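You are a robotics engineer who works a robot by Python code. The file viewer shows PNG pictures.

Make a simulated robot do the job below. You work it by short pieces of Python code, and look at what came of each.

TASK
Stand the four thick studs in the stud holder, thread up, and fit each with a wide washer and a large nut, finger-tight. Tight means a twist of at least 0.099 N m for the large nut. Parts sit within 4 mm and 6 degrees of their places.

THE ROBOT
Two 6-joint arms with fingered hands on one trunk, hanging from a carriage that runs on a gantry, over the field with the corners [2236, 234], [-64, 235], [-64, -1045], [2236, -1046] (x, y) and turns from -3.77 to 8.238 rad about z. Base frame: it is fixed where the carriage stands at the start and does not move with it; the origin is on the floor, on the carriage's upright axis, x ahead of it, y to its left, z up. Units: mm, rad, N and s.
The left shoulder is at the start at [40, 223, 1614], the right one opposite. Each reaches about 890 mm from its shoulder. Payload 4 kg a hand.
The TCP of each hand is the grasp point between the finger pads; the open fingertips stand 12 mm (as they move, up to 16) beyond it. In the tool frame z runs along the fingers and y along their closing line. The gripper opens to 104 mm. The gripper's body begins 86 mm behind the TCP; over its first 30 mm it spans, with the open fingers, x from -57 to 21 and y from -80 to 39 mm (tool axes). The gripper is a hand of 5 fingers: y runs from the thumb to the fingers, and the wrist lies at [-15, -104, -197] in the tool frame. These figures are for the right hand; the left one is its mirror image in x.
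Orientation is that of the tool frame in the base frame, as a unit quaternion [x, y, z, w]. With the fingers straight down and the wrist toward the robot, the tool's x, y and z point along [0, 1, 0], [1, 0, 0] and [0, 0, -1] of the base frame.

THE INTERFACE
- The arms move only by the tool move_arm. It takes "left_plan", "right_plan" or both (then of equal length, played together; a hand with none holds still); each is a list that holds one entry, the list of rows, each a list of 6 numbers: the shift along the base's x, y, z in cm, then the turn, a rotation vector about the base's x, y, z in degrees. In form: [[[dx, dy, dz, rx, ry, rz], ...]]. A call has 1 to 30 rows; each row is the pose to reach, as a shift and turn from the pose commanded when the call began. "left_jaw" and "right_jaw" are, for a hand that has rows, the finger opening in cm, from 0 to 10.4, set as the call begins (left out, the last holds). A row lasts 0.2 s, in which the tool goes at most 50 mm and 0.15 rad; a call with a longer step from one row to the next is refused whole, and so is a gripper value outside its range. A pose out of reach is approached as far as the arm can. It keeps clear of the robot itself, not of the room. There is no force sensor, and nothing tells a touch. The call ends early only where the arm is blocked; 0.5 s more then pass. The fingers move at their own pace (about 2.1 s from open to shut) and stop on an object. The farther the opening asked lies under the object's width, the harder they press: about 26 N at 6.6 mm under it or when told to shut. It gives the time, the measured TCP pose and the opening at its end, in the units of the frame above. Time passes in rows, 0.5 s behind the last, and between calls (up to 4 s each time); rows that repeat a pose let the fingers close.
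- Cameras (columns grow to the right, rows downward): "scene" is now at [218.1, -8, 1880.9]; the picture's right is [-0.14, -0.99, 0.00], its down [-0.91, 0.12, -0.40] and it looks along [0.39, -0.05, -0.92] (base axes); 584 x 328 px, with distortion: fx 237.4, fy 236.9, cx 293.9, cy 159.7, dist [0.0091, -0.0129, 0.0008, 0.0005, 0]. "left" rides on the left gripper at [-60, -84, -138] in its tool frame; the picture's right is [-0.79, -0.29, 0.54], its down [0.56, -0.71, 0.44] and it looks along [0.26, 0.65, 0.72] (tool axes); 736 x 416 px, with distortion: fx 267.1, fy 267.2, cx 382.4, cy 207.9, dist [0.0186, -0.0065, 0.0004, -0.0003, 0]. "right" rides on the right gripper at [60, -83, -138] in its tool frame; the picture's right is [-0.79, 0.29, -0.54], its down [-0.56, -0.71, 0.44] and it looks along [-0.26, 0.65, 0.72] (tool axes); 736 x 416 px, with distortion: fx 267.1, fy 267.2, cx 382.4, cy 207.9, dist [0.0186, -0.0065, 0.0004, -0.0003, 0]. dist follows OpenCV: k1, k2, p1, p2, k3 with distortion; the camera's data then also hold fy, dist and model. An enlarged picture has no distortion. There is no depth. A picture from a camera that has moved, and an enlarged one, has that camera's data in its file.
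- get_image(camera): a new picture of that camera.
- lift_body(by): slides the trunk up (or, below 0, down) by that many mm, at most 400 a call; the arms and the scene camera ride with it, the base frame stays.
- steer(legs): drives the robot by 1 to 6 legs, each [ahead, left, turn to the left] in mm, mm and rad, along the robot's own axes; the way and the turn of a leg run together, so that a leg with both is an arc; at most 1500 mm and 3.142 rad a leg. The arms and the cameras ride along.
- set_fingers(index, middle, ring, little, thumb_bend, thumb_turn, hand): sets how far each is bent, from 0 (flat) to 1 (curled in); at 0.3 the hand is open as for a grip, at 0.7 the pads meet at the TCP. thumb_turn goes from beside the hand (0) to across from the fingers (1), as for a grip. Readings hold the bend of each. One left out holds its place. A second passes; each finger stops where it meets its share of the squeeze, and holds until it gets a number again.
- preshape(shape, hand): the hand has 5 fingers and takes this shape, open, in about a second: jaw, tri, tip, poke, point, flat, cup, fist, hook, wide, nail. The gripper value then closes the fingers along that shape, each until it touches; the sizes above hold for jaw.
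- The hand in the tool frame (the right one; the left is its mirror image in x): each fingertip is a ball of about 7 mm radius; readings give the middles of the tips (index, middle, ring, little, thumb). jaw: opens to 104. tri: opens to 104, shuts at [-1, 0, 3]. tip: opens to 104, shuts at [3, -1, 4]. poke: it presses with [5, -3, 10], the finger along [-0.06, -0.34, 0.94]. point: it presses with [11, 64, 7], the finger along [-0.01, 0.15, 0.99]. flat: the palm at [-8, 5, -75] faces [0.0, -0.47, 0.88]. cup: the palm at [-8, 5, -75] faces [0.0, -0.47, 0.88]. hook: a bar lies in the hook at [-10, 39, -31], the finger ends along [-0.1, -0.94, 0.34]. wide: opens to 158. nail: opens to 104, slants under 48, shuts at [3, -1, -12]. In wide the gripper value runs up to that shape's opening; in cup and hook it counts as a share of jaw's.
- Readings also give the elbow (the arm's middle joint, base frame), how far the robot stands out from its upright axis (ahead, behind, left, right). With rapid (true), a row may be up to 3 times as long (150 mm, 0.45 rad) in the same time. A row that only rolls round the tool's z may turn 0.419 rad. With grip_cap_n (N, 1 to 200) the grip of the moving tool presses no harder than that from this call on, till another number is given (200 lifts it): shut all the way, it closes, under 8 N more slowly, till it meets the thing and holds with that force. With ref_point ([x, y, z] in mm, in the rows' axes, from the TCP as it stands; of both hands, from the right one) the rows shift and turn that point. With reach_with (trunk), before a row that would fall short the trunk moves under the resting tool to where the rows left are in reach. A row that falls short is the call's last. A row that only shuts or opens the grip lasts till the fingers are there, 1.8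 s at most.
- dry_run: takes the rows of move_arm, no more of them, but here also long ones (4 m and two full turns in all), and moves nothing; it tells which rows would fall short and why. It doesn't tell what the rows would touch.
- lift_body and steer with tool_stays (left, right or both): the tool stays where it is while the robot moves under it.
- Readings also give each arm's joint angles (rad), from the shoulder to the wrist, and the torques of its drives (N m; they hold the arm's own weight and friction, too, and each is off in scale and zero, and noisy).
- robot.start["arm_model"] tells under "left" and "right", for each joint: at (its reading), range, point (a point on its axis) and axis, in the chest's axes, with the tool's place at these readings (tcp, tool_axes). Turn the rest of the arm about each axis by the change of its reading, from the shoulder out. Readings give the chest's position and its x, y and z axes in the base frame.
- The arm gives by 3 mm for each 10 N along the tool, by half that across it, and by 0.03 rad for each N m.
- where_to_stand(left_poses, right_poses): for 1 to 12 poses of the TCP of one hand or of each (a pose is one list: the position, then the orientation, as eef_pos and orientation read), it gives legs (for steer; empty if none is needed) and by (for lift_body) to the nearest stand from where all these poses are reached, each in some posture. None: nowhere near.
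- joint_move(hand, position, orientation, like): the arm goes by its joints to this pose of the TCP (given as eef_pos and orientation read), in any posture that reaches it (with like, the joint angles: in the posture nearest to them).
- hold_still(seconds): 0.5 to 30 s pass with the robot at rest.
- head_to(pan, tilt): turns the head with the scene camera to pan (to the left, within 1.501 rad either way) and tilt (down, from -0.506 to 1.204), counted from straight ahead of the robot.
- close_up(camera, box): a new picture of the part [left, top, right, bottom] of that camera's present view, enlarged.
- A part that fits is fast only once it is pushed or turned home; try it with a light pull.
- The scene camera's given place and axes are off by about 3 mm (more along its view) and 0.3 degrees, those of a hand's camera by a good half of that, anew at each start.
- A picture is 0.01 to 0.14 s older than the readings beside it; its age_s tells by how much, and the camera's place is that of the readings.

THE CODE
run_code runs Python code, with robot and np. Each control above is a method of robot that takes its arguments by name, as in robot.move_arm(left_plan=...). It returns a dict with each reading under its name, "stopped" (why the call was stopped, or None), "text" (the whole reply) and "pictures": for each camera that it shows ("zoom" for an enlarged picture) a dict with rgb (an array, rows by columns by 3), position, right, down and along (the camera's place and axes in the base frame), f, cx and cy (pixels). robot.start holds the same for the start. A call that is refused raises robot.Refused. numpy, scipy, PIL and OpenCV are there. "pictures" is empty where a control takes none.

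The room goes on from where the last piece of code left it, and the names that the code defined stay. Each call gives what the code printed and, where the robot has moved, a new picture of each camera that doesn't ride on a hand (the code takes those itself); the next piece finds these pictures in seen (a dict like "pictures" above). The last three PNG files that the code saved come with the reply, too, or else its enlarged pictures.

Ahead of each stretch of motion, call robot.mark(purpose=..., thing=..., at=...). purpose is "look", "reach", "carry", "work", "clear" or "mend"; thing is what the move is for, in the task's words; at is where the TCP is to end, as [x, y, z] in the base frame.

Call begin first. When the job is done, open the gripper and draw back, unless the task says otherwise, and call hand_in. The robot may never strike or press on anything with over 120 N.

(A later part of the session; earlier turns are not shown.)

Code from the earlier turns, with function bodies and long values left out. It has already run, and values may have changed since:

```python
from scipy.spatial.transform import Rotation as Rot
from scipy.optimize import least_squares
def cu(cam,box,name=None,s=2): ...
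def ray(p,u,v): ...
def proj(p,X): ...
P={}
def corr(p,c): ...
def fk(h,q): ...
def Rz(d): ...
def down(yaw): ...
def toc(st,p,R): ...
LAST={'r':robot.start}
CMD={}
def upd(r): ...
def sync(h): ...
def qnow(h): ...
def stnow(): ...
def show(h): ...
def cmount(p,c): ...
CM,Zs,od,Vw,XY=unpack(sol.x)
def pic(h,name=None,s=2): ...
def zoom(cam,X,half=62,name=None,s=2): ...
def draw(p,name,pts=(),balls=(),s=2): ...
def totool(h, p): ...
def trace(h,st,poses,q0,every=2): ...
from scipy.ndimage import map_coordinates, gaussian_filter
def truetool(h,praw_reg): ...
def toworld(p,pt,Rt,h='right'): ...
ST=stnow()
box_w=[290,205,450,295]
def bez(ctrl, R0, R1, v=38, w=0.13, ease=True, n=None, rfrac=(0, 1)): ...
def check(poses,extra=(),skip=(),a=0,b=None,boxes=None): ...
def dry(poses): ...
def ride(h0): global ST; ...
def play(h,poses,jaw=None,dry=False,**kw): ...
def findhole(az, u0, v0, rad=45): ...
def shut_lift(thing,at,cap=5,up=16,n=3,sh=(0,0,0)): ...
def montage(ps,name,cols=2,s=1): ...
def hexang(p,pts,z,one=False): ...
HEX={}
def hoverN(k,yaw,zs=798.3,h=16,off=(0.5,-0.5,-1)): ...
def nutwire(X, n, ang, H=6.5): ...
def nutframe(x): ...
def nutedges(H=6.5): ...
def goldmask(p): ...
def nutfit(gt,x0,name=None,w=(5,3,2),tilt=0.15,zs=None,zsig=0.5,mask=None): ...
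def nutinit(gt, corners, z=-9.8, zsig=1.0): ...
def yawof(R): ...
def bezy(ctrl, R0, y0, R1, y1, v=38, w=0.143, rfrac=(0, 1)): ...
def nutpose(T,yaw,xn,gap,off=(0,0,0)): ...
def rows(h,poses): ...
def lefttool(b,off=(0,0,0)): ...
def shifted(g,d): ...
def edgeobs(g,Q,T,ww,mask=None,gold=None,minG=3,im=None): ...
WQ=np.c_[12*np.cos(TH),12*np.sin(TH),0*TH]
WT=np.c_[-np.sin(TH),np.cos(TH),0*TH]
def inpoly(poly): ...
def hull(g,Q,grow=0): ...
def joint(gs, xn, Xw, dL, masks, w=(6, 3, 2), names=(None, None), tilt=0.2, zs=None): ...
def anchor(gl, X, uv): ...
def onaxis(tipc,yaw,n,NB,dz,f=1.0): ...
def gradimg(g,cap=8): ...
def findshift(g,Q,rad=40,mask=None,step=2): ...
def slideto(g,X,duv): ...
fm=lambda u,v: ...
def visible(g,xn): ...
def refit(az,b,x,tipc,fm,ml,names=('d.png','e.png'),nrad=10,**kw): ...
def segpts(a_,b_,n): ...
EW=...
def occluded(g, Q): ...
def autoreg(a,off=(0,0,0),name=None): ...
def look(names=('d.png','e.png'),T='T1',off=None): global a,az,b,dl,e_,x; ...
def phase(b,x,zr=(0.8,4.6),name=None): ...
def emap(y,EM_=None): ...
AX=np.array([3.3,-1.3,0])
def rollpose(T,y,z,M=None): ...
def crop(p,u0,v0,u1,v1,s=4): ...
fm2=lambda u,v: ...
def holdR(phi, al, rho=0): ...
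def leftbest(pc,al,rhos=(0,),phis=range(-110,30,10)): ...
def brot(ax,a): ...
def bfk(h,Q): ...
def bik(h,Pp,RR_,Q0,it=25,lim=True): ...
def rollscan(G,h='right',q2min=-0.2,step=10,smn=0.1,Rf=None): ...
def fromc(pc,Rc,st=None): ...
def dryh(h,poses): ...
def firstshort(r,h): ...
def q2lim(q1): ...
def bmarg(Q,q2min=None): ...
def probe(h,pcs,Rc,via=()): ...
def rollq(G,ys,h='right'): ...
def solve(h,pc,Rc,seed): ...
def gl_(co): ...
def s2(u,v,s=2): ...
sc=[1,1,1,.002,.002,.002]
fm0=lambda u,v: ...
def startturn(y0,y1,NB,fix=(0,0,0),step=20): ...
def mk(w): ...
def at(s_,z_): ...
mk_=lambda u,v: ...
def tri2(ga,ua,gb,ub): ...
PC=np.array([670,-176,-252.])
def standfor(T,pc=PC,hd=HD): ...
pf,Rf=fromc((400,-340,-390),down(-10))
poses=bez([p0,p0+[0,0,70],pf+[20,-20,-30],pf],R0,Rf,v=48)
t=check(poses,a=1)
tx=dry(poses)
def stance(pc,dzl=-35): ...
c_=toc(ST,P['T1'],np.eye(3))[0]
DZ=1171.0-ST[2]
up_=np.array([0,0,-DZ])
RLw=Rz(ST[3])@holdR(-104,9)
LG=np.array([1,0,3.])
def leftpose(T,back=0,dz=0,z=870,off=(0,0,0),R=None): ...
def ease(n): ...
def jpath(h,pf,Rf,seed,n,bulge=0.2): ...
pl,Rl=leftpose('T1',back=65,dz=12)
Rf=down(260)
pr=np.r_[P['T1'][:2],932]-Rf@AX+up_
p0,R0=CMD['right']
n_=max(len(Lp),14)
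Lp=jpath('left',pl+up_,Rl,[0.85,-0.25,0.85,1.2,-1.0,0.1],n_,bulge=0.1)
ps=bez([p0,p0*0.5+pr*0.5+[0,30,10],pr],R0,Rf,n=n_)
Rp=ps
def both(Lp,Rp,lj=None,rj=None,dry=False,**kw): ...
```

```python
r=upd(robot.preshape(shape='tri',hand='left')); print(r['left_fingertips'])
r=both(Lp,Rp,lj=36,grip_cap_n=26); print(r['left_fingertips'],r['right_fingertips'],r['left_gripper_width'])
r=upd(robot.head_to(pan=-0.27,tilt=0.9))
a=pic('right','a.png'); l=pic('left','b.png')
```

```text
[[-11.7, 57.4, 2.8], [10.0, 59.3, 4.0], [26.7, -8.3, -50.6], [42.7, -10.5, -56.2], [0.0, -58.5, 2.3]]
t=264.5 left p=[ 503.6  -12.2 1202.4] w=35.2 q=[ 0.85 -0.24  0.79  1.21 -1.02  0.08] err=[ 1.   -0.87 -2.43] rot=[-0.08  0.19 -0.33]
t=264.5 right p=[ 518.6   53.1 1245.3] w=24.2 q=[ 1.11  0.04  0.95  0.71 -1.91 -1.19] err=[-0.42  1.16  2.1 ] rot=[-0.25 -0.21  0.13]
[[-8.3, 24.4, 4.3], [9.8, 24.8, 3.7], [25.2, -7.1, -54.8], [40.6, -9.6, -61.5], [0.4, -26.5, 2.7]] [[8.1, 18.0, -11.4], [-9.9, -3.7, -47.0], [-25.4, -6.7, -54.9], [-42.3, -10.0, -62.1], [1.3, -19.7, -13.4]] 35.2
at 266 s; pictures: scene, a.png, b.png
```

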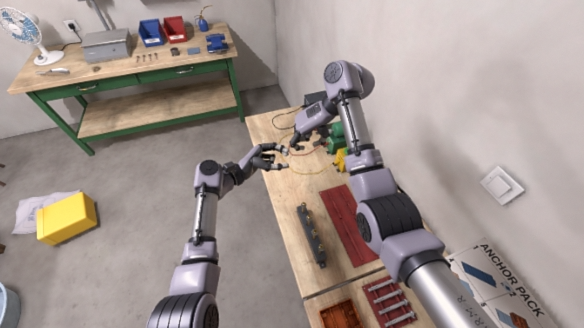

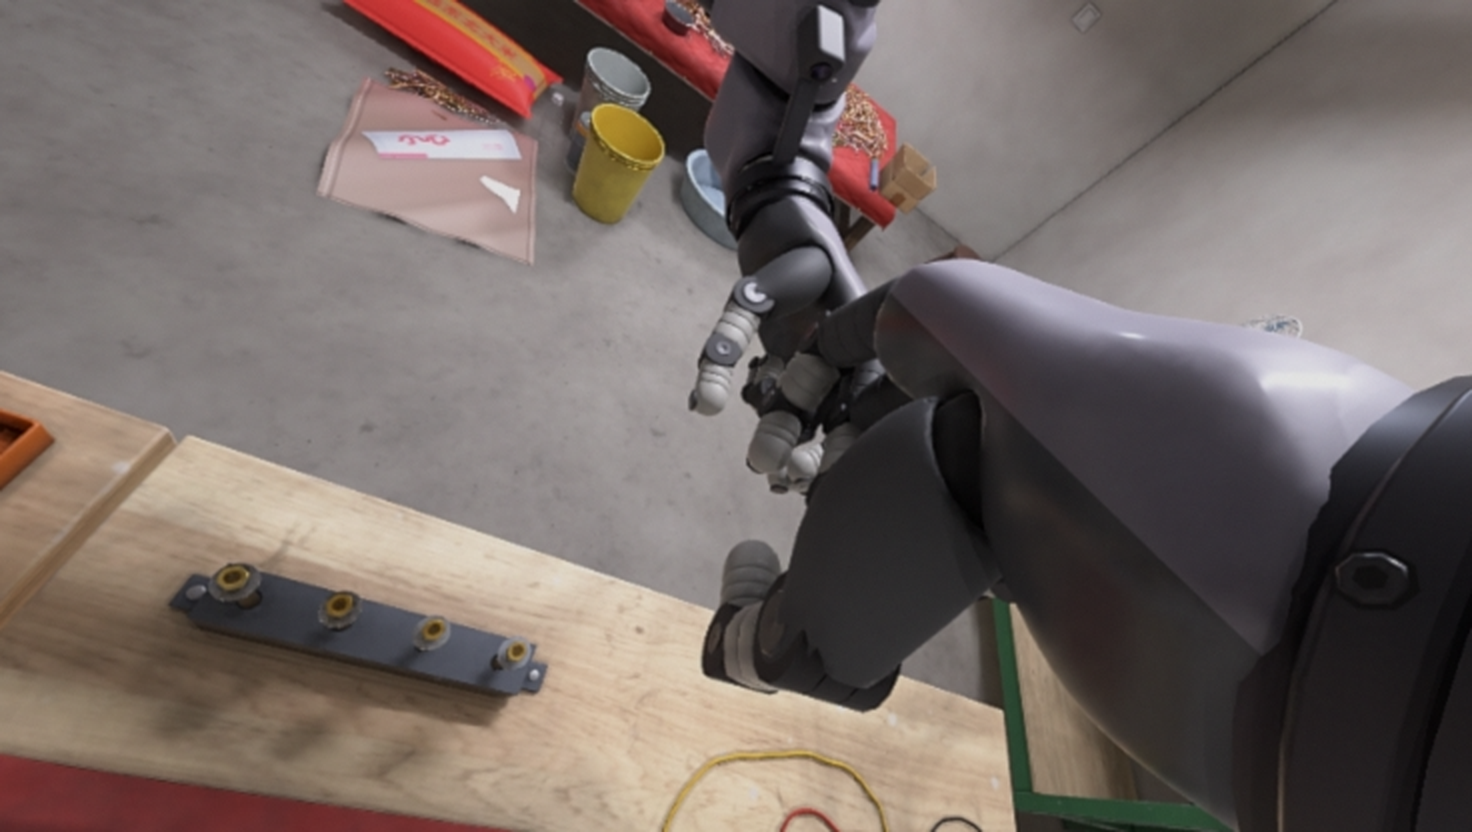

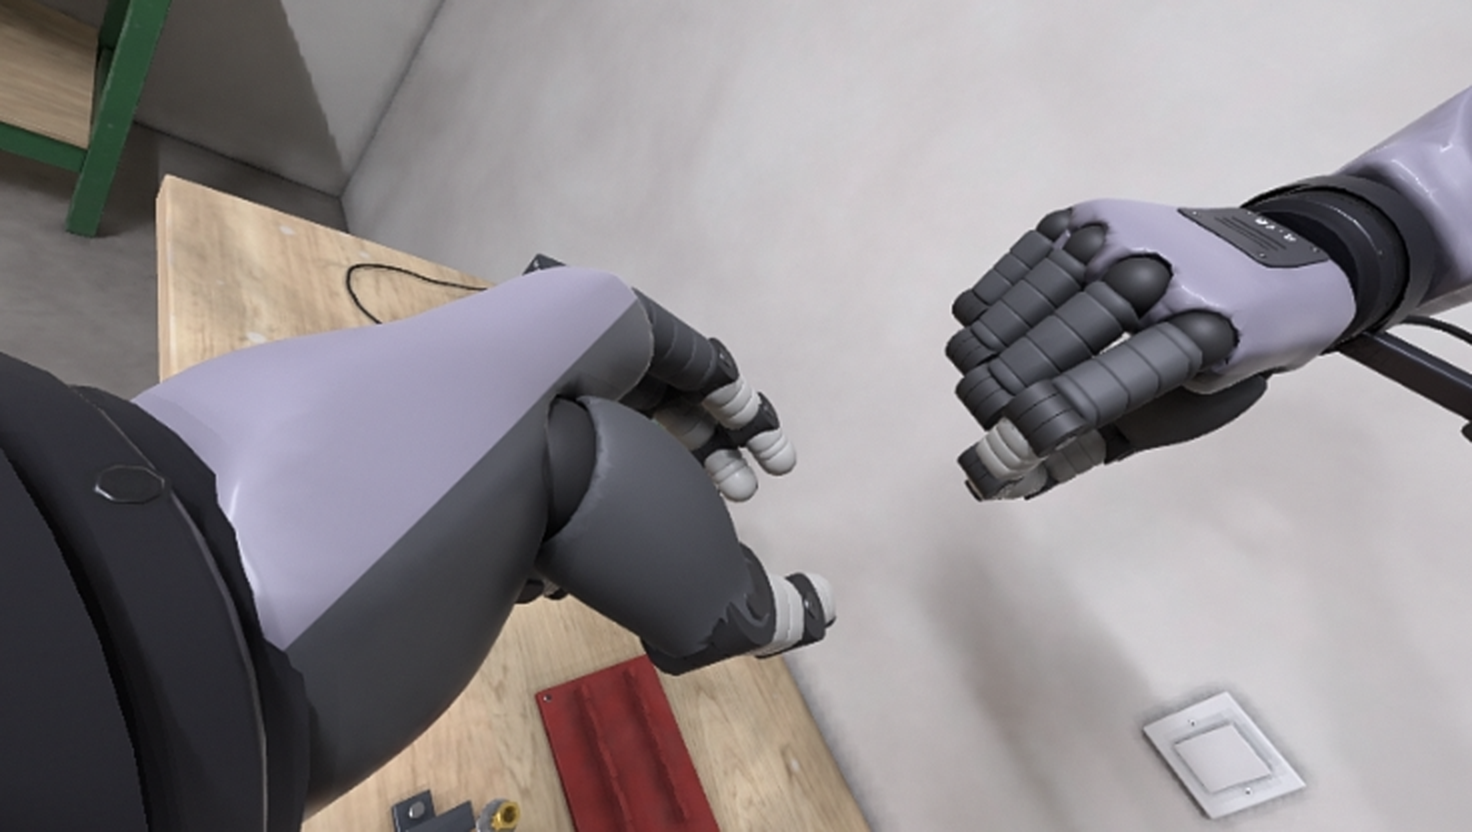

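```python
e_,gr=autoreg(a,(0,0,0))
sz=zoom('scene',P['H2']+[20,0,20],40); draw(sz,'b.png',pts=[P[k] for k in('cFL','cFR','cNR','cNL')]+[P[k]+[0,0,6] for k in('T1','T2','T3','T4')])
rz=zoom('right',P['T2']+[30,0,0],95); draw(rz,'a.png',pts=[P[k] for k in('cFL','cFR','cNR','cNL')]+[P[k]+[0,0,6] for k in('T1','T2','T3','T4')])
print(LAST['r']['right_elbow'],LAST['r']['left_elbow'],ST)
```

```text
true-cmd [1.72 3.02 0.07] rot [ 0.09 -0.02 -0.02] n 174 res 0.21
[823.8, 83.9, 1357.8] [849.3, -295.1, 1283.1] (1168.9, -173.5, 1482.2, np.float64(176.72101374114558))
at 266 s; pictures: b.png, a.png
```

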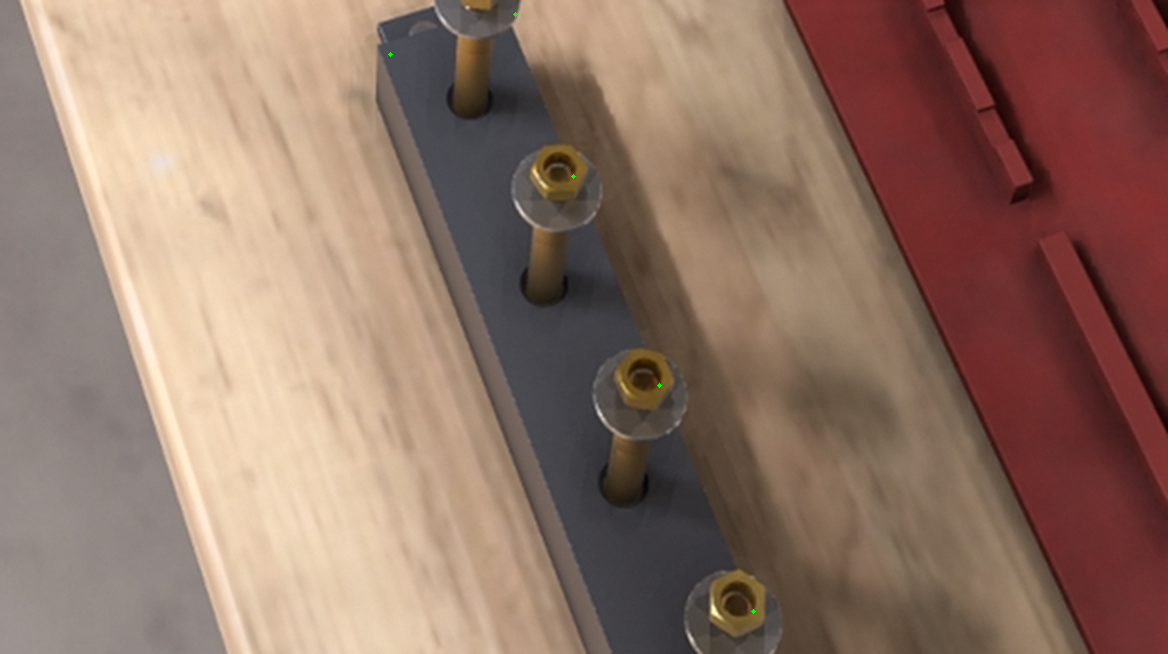

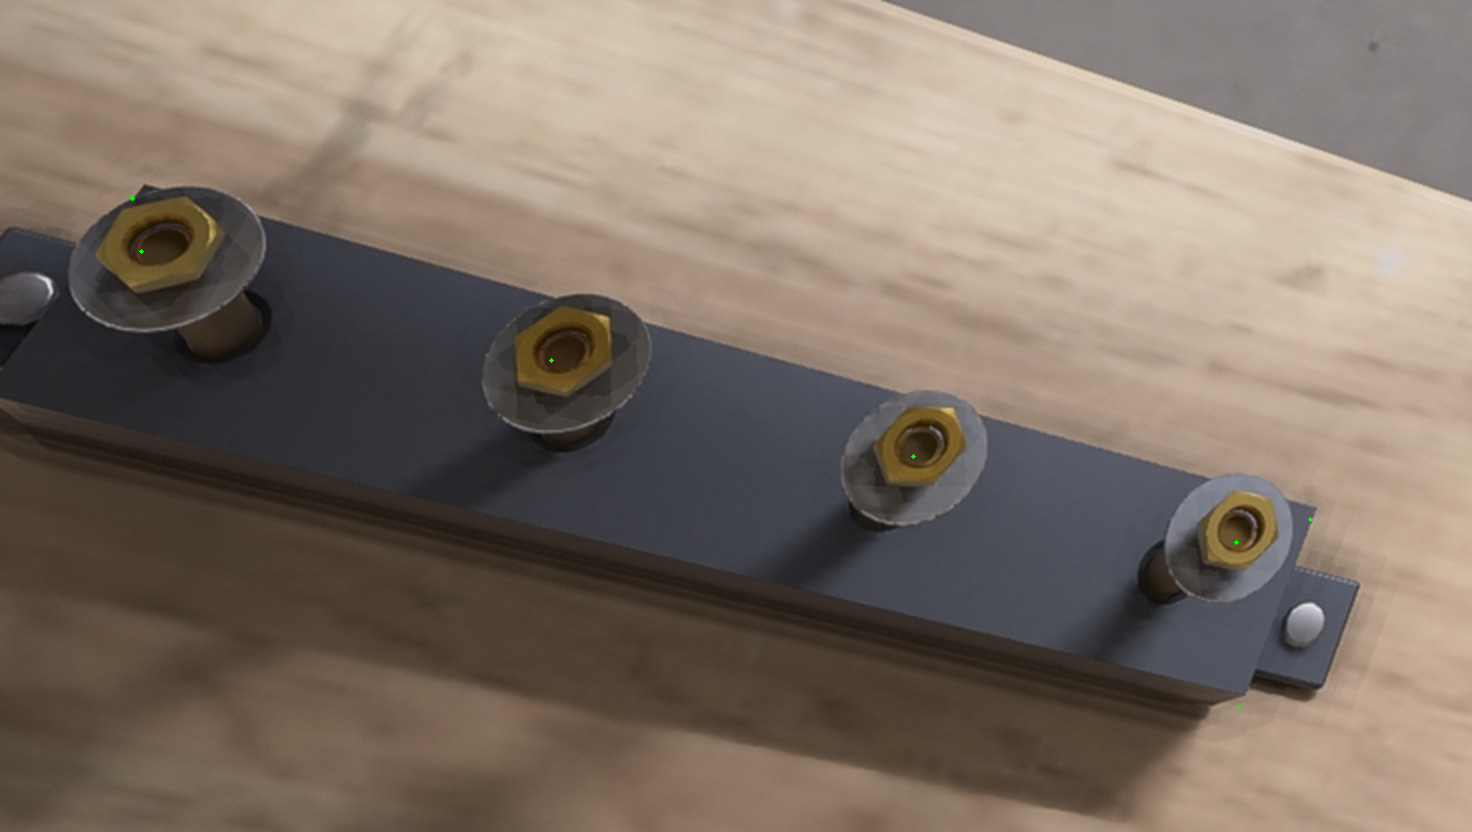

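```python
for k,pts_ in (('T4',[(97,254),(125,204),(186,197),(221,234),(197,283),(137,293)]),('T3',[(516,341),(562,307),(609,319),(611,362),(566,395),(517,384)]),('T2',[(876,447),(908,408),(952,406),(965,441),(934,480),(889,484)]),('T1',[(1201,535),(1229,492),(1266,492),(1278,528),(1252,567),(1213,569)])):
    HEX[k]=hexang(rz,pts_,909.3)
h0=stnow(); r=upd(robot.lift_body(by=float(DZ))); ride(h0); print(ST); show('right'); show('left')
a=pic('right'); e_,gr=autoreg(a,(1.7,3,0),'a.png'); l=pic('left','b.png')
```

```text
centre [701.53  50.89 909.3 ] radii [7.5 8.8 7.8 7.2 8.7 7.9] flat normal heading 3.8
centre [641.82  50.73 909.3 ] radii [7.3 7.7 7.6 7.4 7.6 7.6] flat normal heading 32.1
centre [582.3   50.26 909.3 ] radii [7.1 7.2 7.8 7.1 7.1 7.9] flat normal heading 46.2
centre [522.46  50.3  909.3 ] radii [7.1 7.6 8.  7.  7.4 8. ] flat normal heading 44.8
(1168.1, -174.1, 1170.6, np.float64(176.73245384197796))
t=270.2 right p=[519.5  52.7 934.8] w=24.2 q=[ 1.11  0.04  0.96  0.71 -1.91 -1.19] err=[1.38 1.56 3.2 ] rot=[-0.24 -0.09  0.02]
t=270.2 left p=[503.1 -12.5 891.7] w=35.2 q=[ 0.84 -0.24  0.8   1.21 -1.02  0.08] err=[ 1.4  -0.37 -1.53] rot=[-0.18  0.32 -0.33]
true-cmd [2.2  2.7  2.14] rot [ 0.53 -0.09  0.05] n 225 res 0.18
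at 270 s; pictures: scene, a.png, b.png
```

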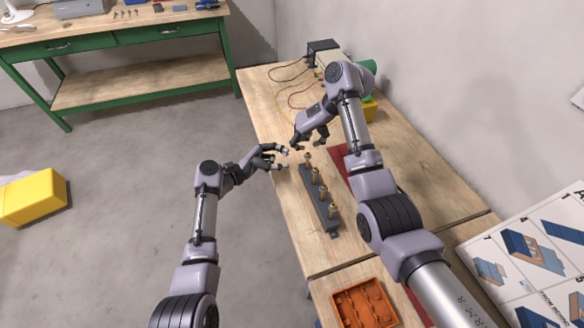

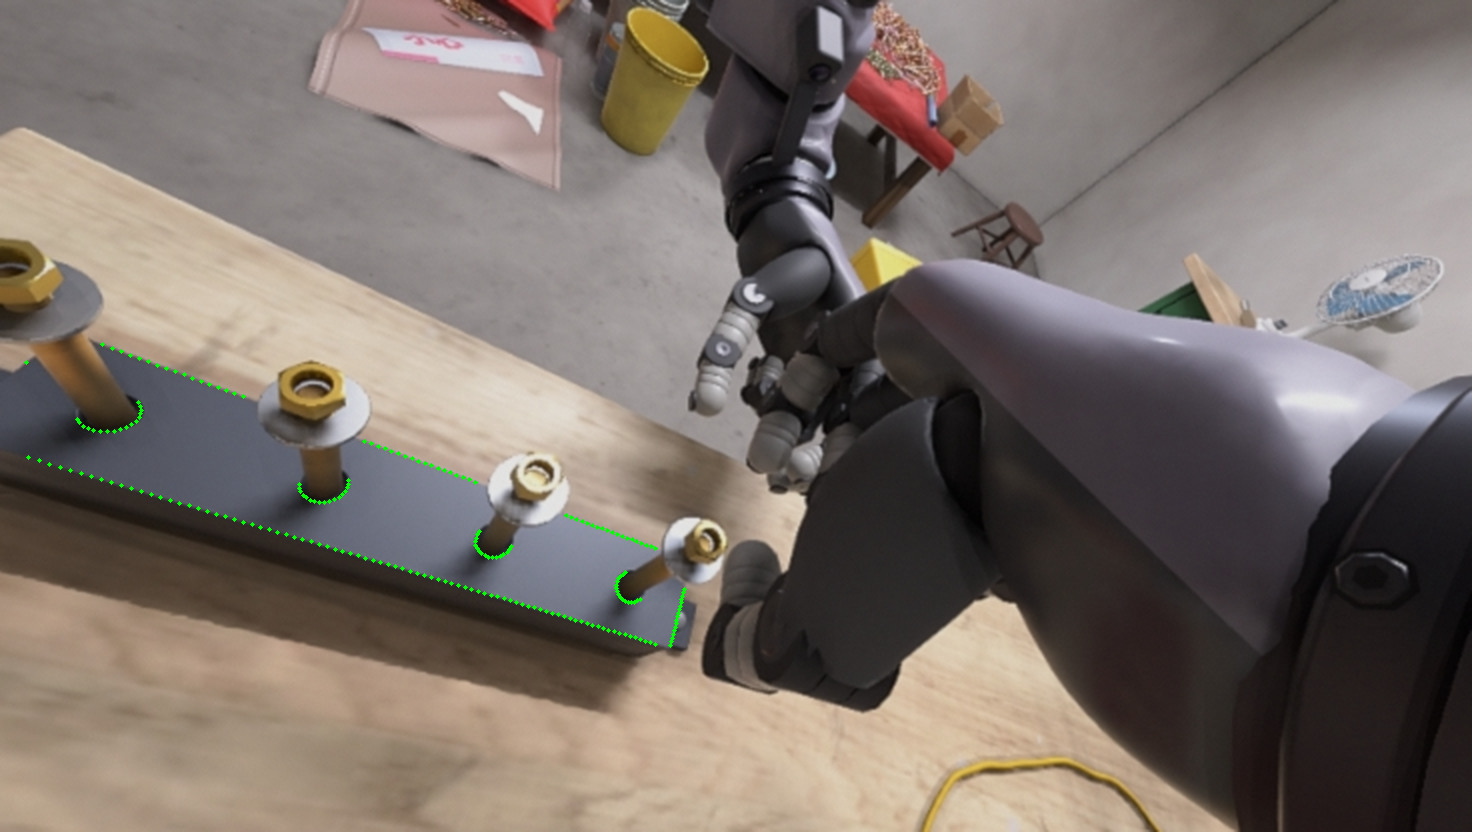

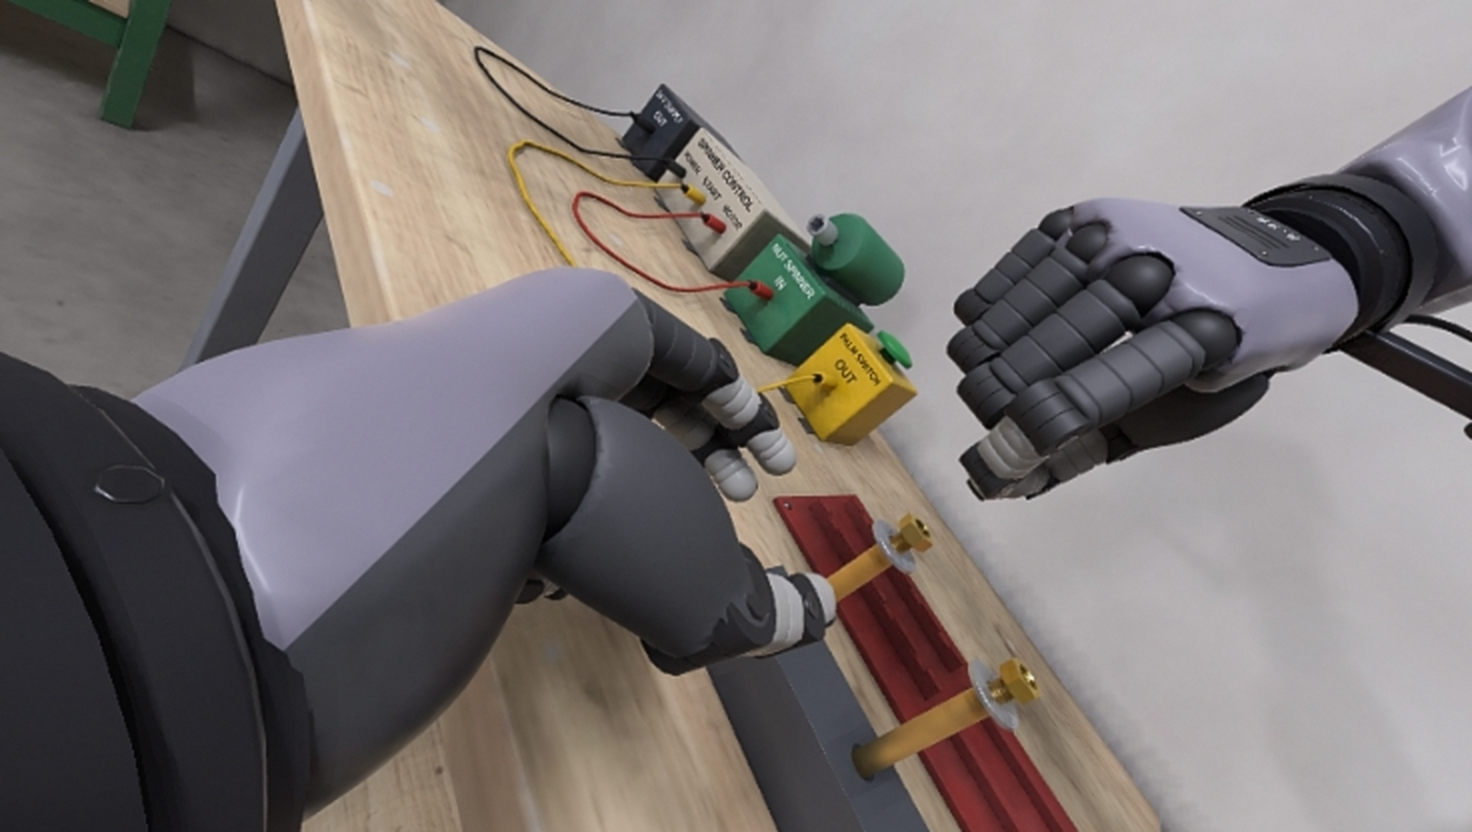

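```python
EWL=EW+[segpts(P['pNR'],P['pFR'],60)]+[(P[k]+[0,0,-8]+WQ[::3],WT[::3]) for k in('T1','T2','T3','T4')]
EQL=np.concatenate([e[0] for e in EWL]); ETL=np.concatenate([e[1] for e in EWL])
lmask=inpoly([(0,340),(130,380),(520,255),(640,270),(745,330),(810,450),(790,520),(850,590),(830,650),(690,690),(560,620),(330,832),(0,832)])
def autoregL(l,off=(0,0,0),name=None,mask=None):
    p,R=CMD['left']; g=toworld(l,p+np.array(off),R,'left'); im=gaussian_filter(l['rgb'].astype(float),(0.6,0.6,0)); c_=np.zeros(6)
    d=EQL-g['position']; uv=proj(g,EQL); occ=occluded(g,EQL)&(EQL[:,2]<890)
    # hidden behind the holder
    t_=(834.5-g['position'][2])/d[:,2]; Xh=g['position']+d*t_[:,None]; occ|=(EQL[:,2]<830)&(Xh[:,0]>495)&(Xh[:,0]<730)&(Xh[:,1]<75)&(Xh[:,1]>0)
    wash=EQL[:,2]>890; near=np.array([min(np.linalg.norm(q[:2]-P[k][:2]-12*(P[k][:2]-g['position'][:2])/np.linalg.norm(P[k][:2]-g['position'][:2])) for k in('T1','T2','T3','T4')) for q in EQL]); occ|=wash&(near<11)
    front=(d@g['along']/np.linalg.norm(d,axis=1)>0.5)&~occ&(uv.min(1)>8)&(uv[:,0]<728)&(uv[:,1]<408); Q,T=EQL[front],ETL[front]
    m=lambda u,v:lmask(u,v) or (mask and mask(u,v))
    for ww in (7,4,2):
        ok,O,N=edgeobs(corr(g,c_),Q,T,ww,m,None,4,im=im)
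        f=lambda c_:np.r_[np.sum((proj(corr(g,c_),Q[ok])-O[ok])*N[ok],1),np.repeat(c_[:3]/3*0.3,2),np.repeat(c_[3:]/0.004*0.3,6)]
        s=least_squares(f,c_,loss='cauchy',f_scale=0.5,x_scale=sc); c_=s.x
    gr=corr(g,c_); pt,Rt=truetool('left',gr)
    if name: draw(gr,name,pts=Q[ok])
    print('L true-cmd',(pt-p).round(2),'rot',np.degrees(Rot.from_matrix(Rt@R.T).as_rotvec()).round(2),'n',ok.sum(),'res',np.median(np.abs(s.fun)).round(2))
    return pt-p,gr
eL,grL=autoregL(l,(2,1,-2),'b.png')
az=cmount(cu('right',[310,225,430,305]),CM['r']); gt=totool('right',az); p,R=CMD['right']
Xp=R.T@(P['T1']+[0,0,5.9]-p-e_); best=None
for c0_ in range(-40,20,10):
    xs=np.r_[Xp,0,0,np.radians(c0_)]; d_=findshift(gt,visible(gt,xs),30,None,1); xs[:3]=slideto(gt,Xp,d_); q_=proj(gt,visible(gt,xs)); s_=map_coordinates(gradimg(gt),[q_[:,1],q_[:,0]],order=1).mean()
    if best is None or s_>best[0]: best=(s_,xs)
xh=nutfit(gt,best[1],'a.png',zs=Xp[2],tilt=0.02,w=(4,3,2)); print(Xp)
```

```text
L true-cmd [ 0.94 -0.09 -2.21] rot [-0.07  0.36 -0.11] n 151 res 0.18
nut [ 2.68  1.51 23.77] tilt deg [0.17 0.04] corner -12.3 n 149 res 0.08
[ 2.35  0.8  23.64]
at 270 s; pictures: b.png, a.png
```

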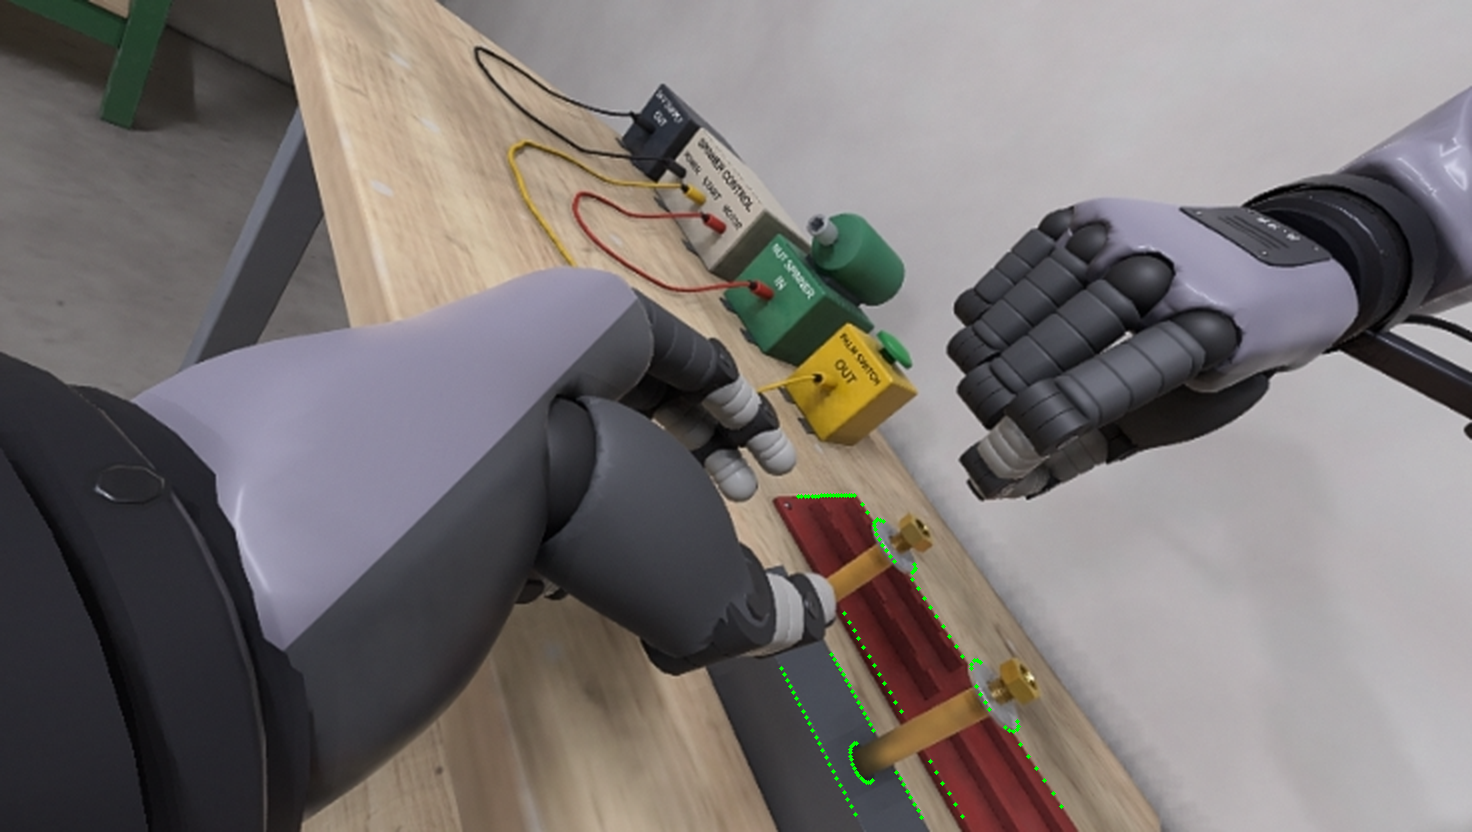

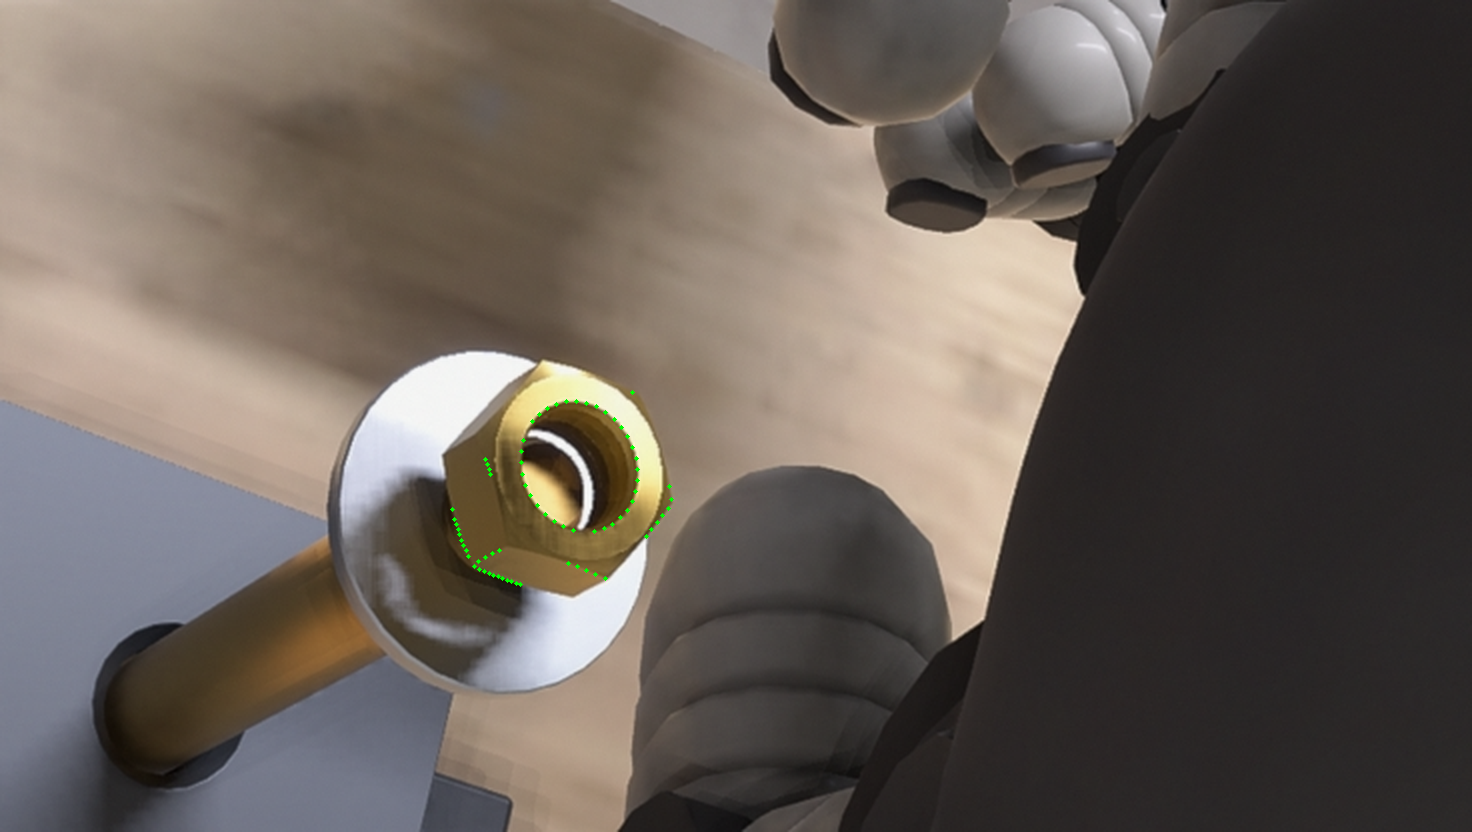

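```python
pt,Rt=truetool('right',gr); lz=zoom('left',pt+[0,0,25],75,'b.png'); g_=toworld(lz,*truetool('left',grL),'left')
def ontoolx(g,u,v,xx):
    o_,d_=ray(g,*s2(u,v)); o_=Rt.T@(o_-pt); d_=Rt.T@d_; return o_+d_*(xx-o_[0])/d_[0]
for nm_,uv,xx in(('middle',(985,395),-10),('ring',(968,352),-27),('little',(970,308),-44),('index',(1043,415),10)): print(nm_,ontoolx(grL,*uv,xx).round(1))
ss=zoom('scene',CMD['left'][0]+[5,10,-10],32,'c.png')
```

```text
middle [-10.   35.5 -28. ]
ring [-27.   33.2 -32.5]
little [-44.   25.9 -42.5]
index [ 10.   46.9 -37. ]
at 270 s; pictures: b.png, c.png
```

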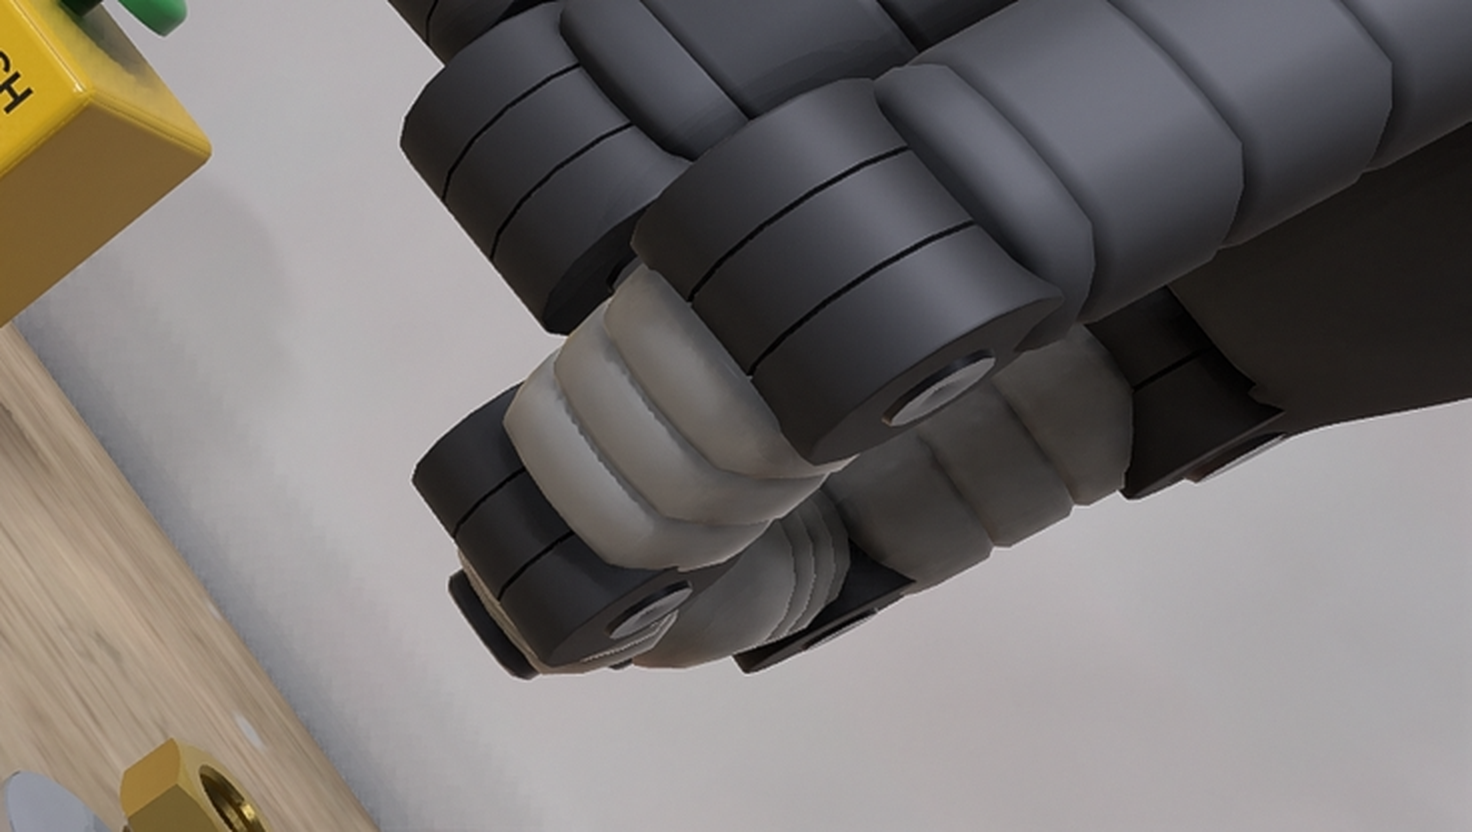

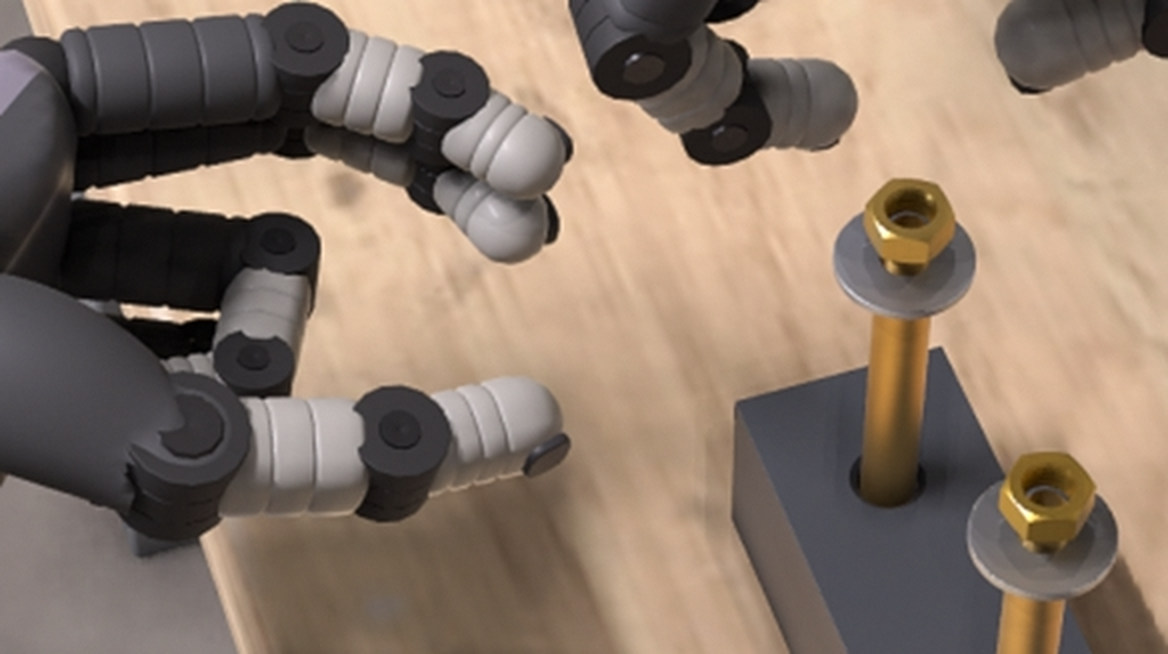

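```python
LG=np.array([1,0,2.]); pl,Rl=leftpose('T1',z=869,off=eL); pL0,RL0=CMD['left']
Lp=bez([pL0,(pL0+pl)/2+[0,0,-3],pl],RL0,Rl,n=5)
pr=np.r_[P['T1'][:2],897.5]-down(260)@AX-e_; p0,R0=CMD['right']; Rp=bez([p0,np.r_[pr[:2],915],pr],R0,down(260),n=5)
tx=both(Lp,Rp,dry=True); print(tx)
if 'short' not in tx:
    r=both(Lp,Rp); print(r['left_fingertips'])
    a=pic('right'); e_,gr=autoreg(a,e_); l=pic('left'); 
    ss=zoom('scene',P['T1']+[0,-10,-20],28,'c.png'); lz=zoom('left',P['T1']+[0,0,-18],75,'b.png'); az=cmount(cu('right',box_w,'a.png'),CM['r'])
```

```text
every row is in reach
t=271.6 left p=[521.9  49.8 869. ] w=35.2 q=[ 0.9  -0.33  0.59  1.25 -0.89 -0.07] err=[ 0.88 -1.2  -3.51] rot=[-0.    0.35 -0.29]
t=271.6 right p=[518.1  52.1 897. ] w=24.2 q=[ 1.07  0.04  0.92  0.69 -1.84 -1.24] err=[1.28 2.86 1.64] rot=[-0.12 -0.1   0.02]
[[-8.3, 24.4, 4.3], [9.8, 24.8, 3.7], [25.2, -7.1, -54.8], [40.6, -9.6, -61.5], [0.4, -26.5, 2.7]]
true-cmd [2.89 3.49 1.65] rot [ 1.23 -0.12  0.03] n 196 res 0.16
at 272 s; pictures: scene, c.png, b.png, a.png
```

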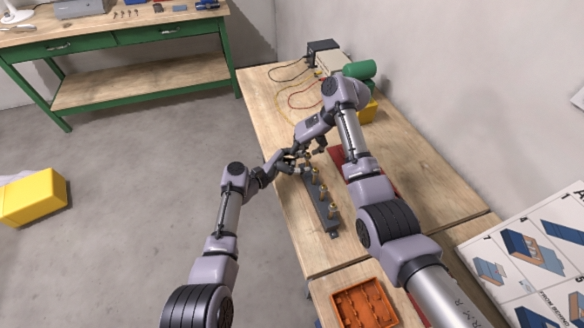

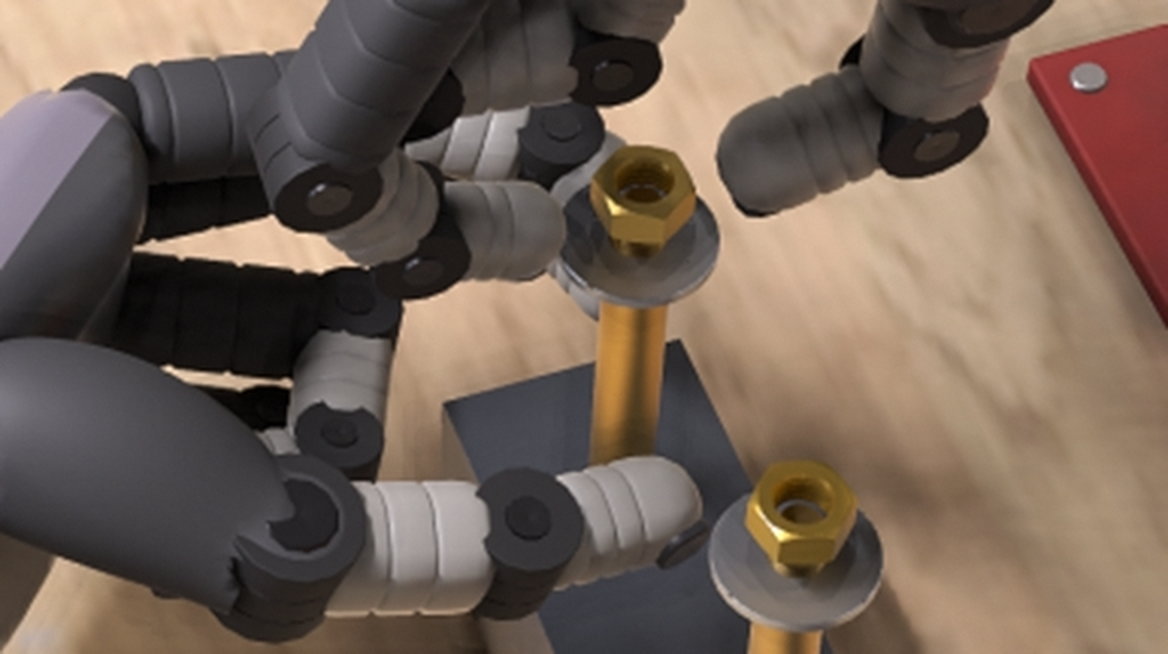

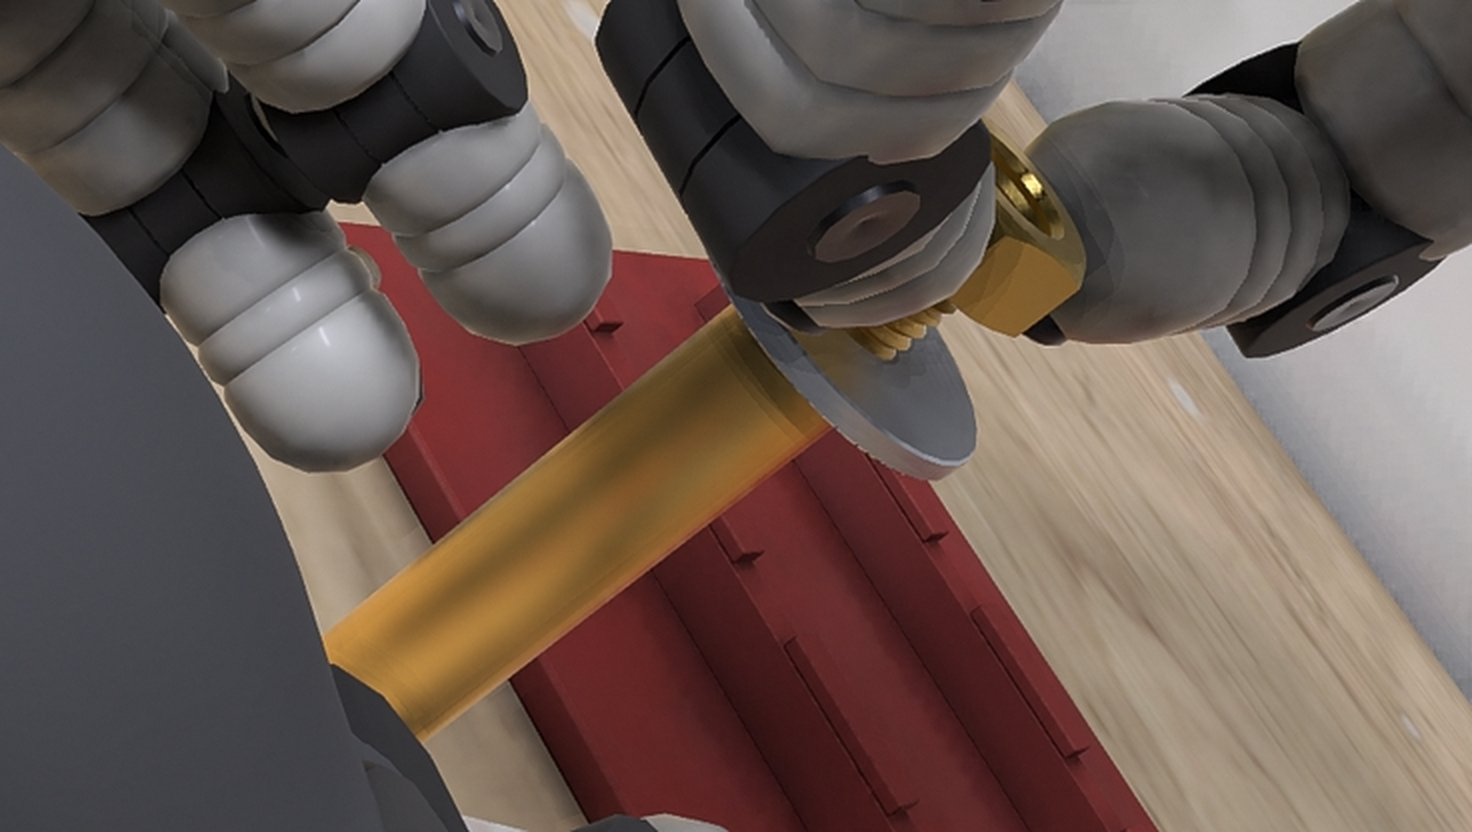

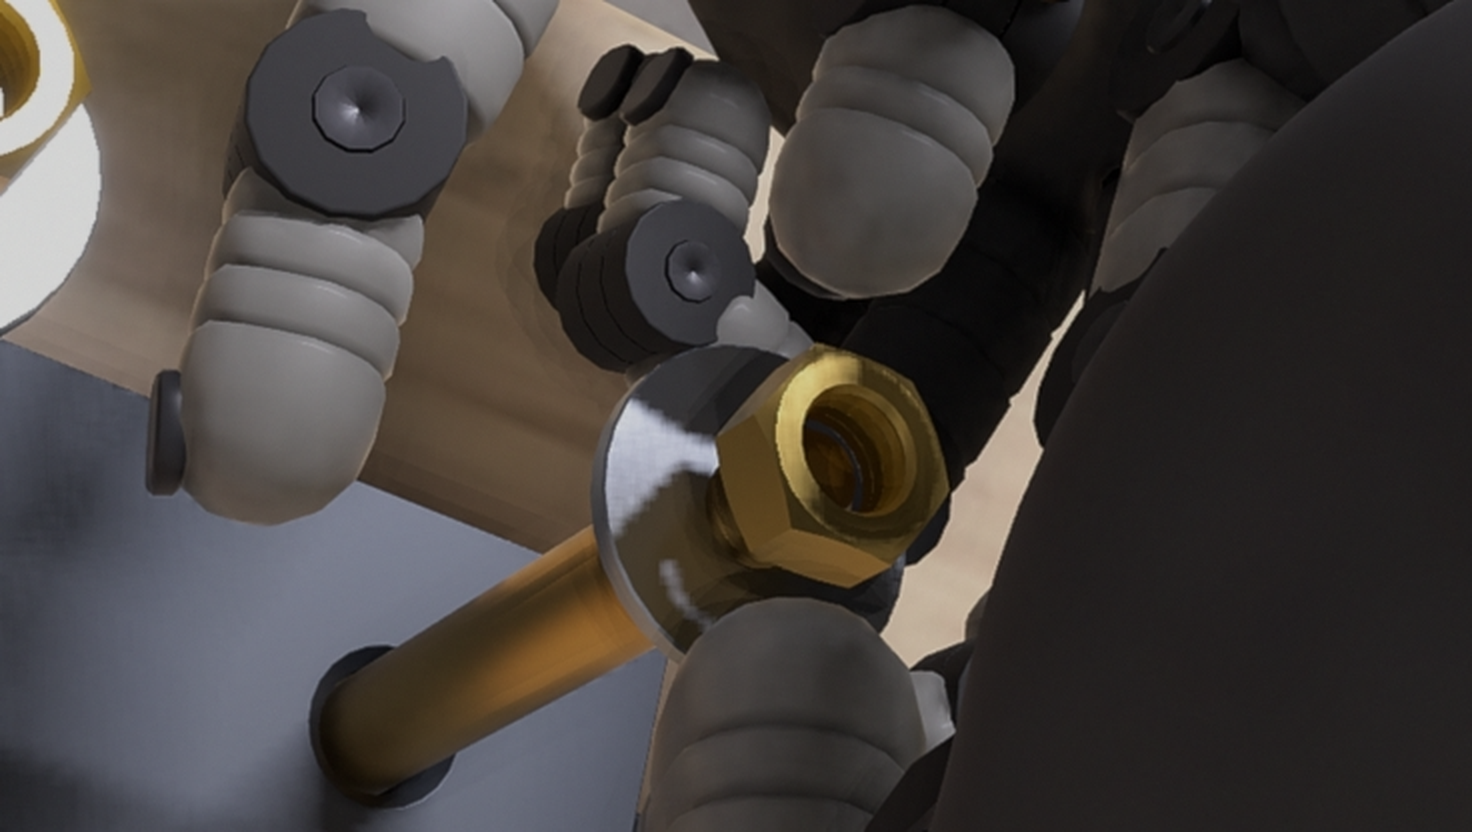

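```python
rmask=inpoly([(800,470),(810,380),(900,250),(1472,0),(1472,520),(1000,560),(880,510)])
eL,grL=autoregL(l,eL,None,rmask); pL,RL_=CMD['left']; print('stud in left tool',RL_.T@(np.r_[P['T1'][:2],869]-pL-eL))
robot.mark(purpose='reach',thing='thick stud, held against turning',at=pL.round().tolist())
r=play('left',[(pL,RL_)]*4,jaw=0,grip_cap_n=26); print(r['left_fingertips'],r['left_gripper_width'])
a=pic('right'); e_,gr=autoreg(a,e_)
ss=zoom('scene',P['T1']+[0,-10,-20],28,'c.png'); lz=zoom('left',P['T1']+[0,0,-18],75,'b.png'); az=cmount(cu('right',box_w,'a.png'),CM['r'])
```

```text
L true-cmd [ 0.72 -2.55 -1.88] rot [-0.24  0.41 -0.05] n 90 res 0.23
stud in left tool [0.95 0.52 4.43]
t=273.9 left p=[521.4  49.5 869.2] w=3.2 q=[ 0.9  -0.33  0.59  1.25 -0.89 -0.07] err=[ 0.38 -1.5  -3.31] rot=[-0.    0.35 -0.29]
[[-6.3, 9.9, 3.8], [10.1, 10.1, 3.2], [26.6, -7.0, -62.0], [42.2, -10.4, -67.0], [1.6, -8.0, 2.0]] 3.2
true-cmd [2.17 3.34 1.45] rot [ 1.37 -0.1   0.04] n 193 res 0.17
at 274 s; pictures: scene, c.png, b.png, a.png
```

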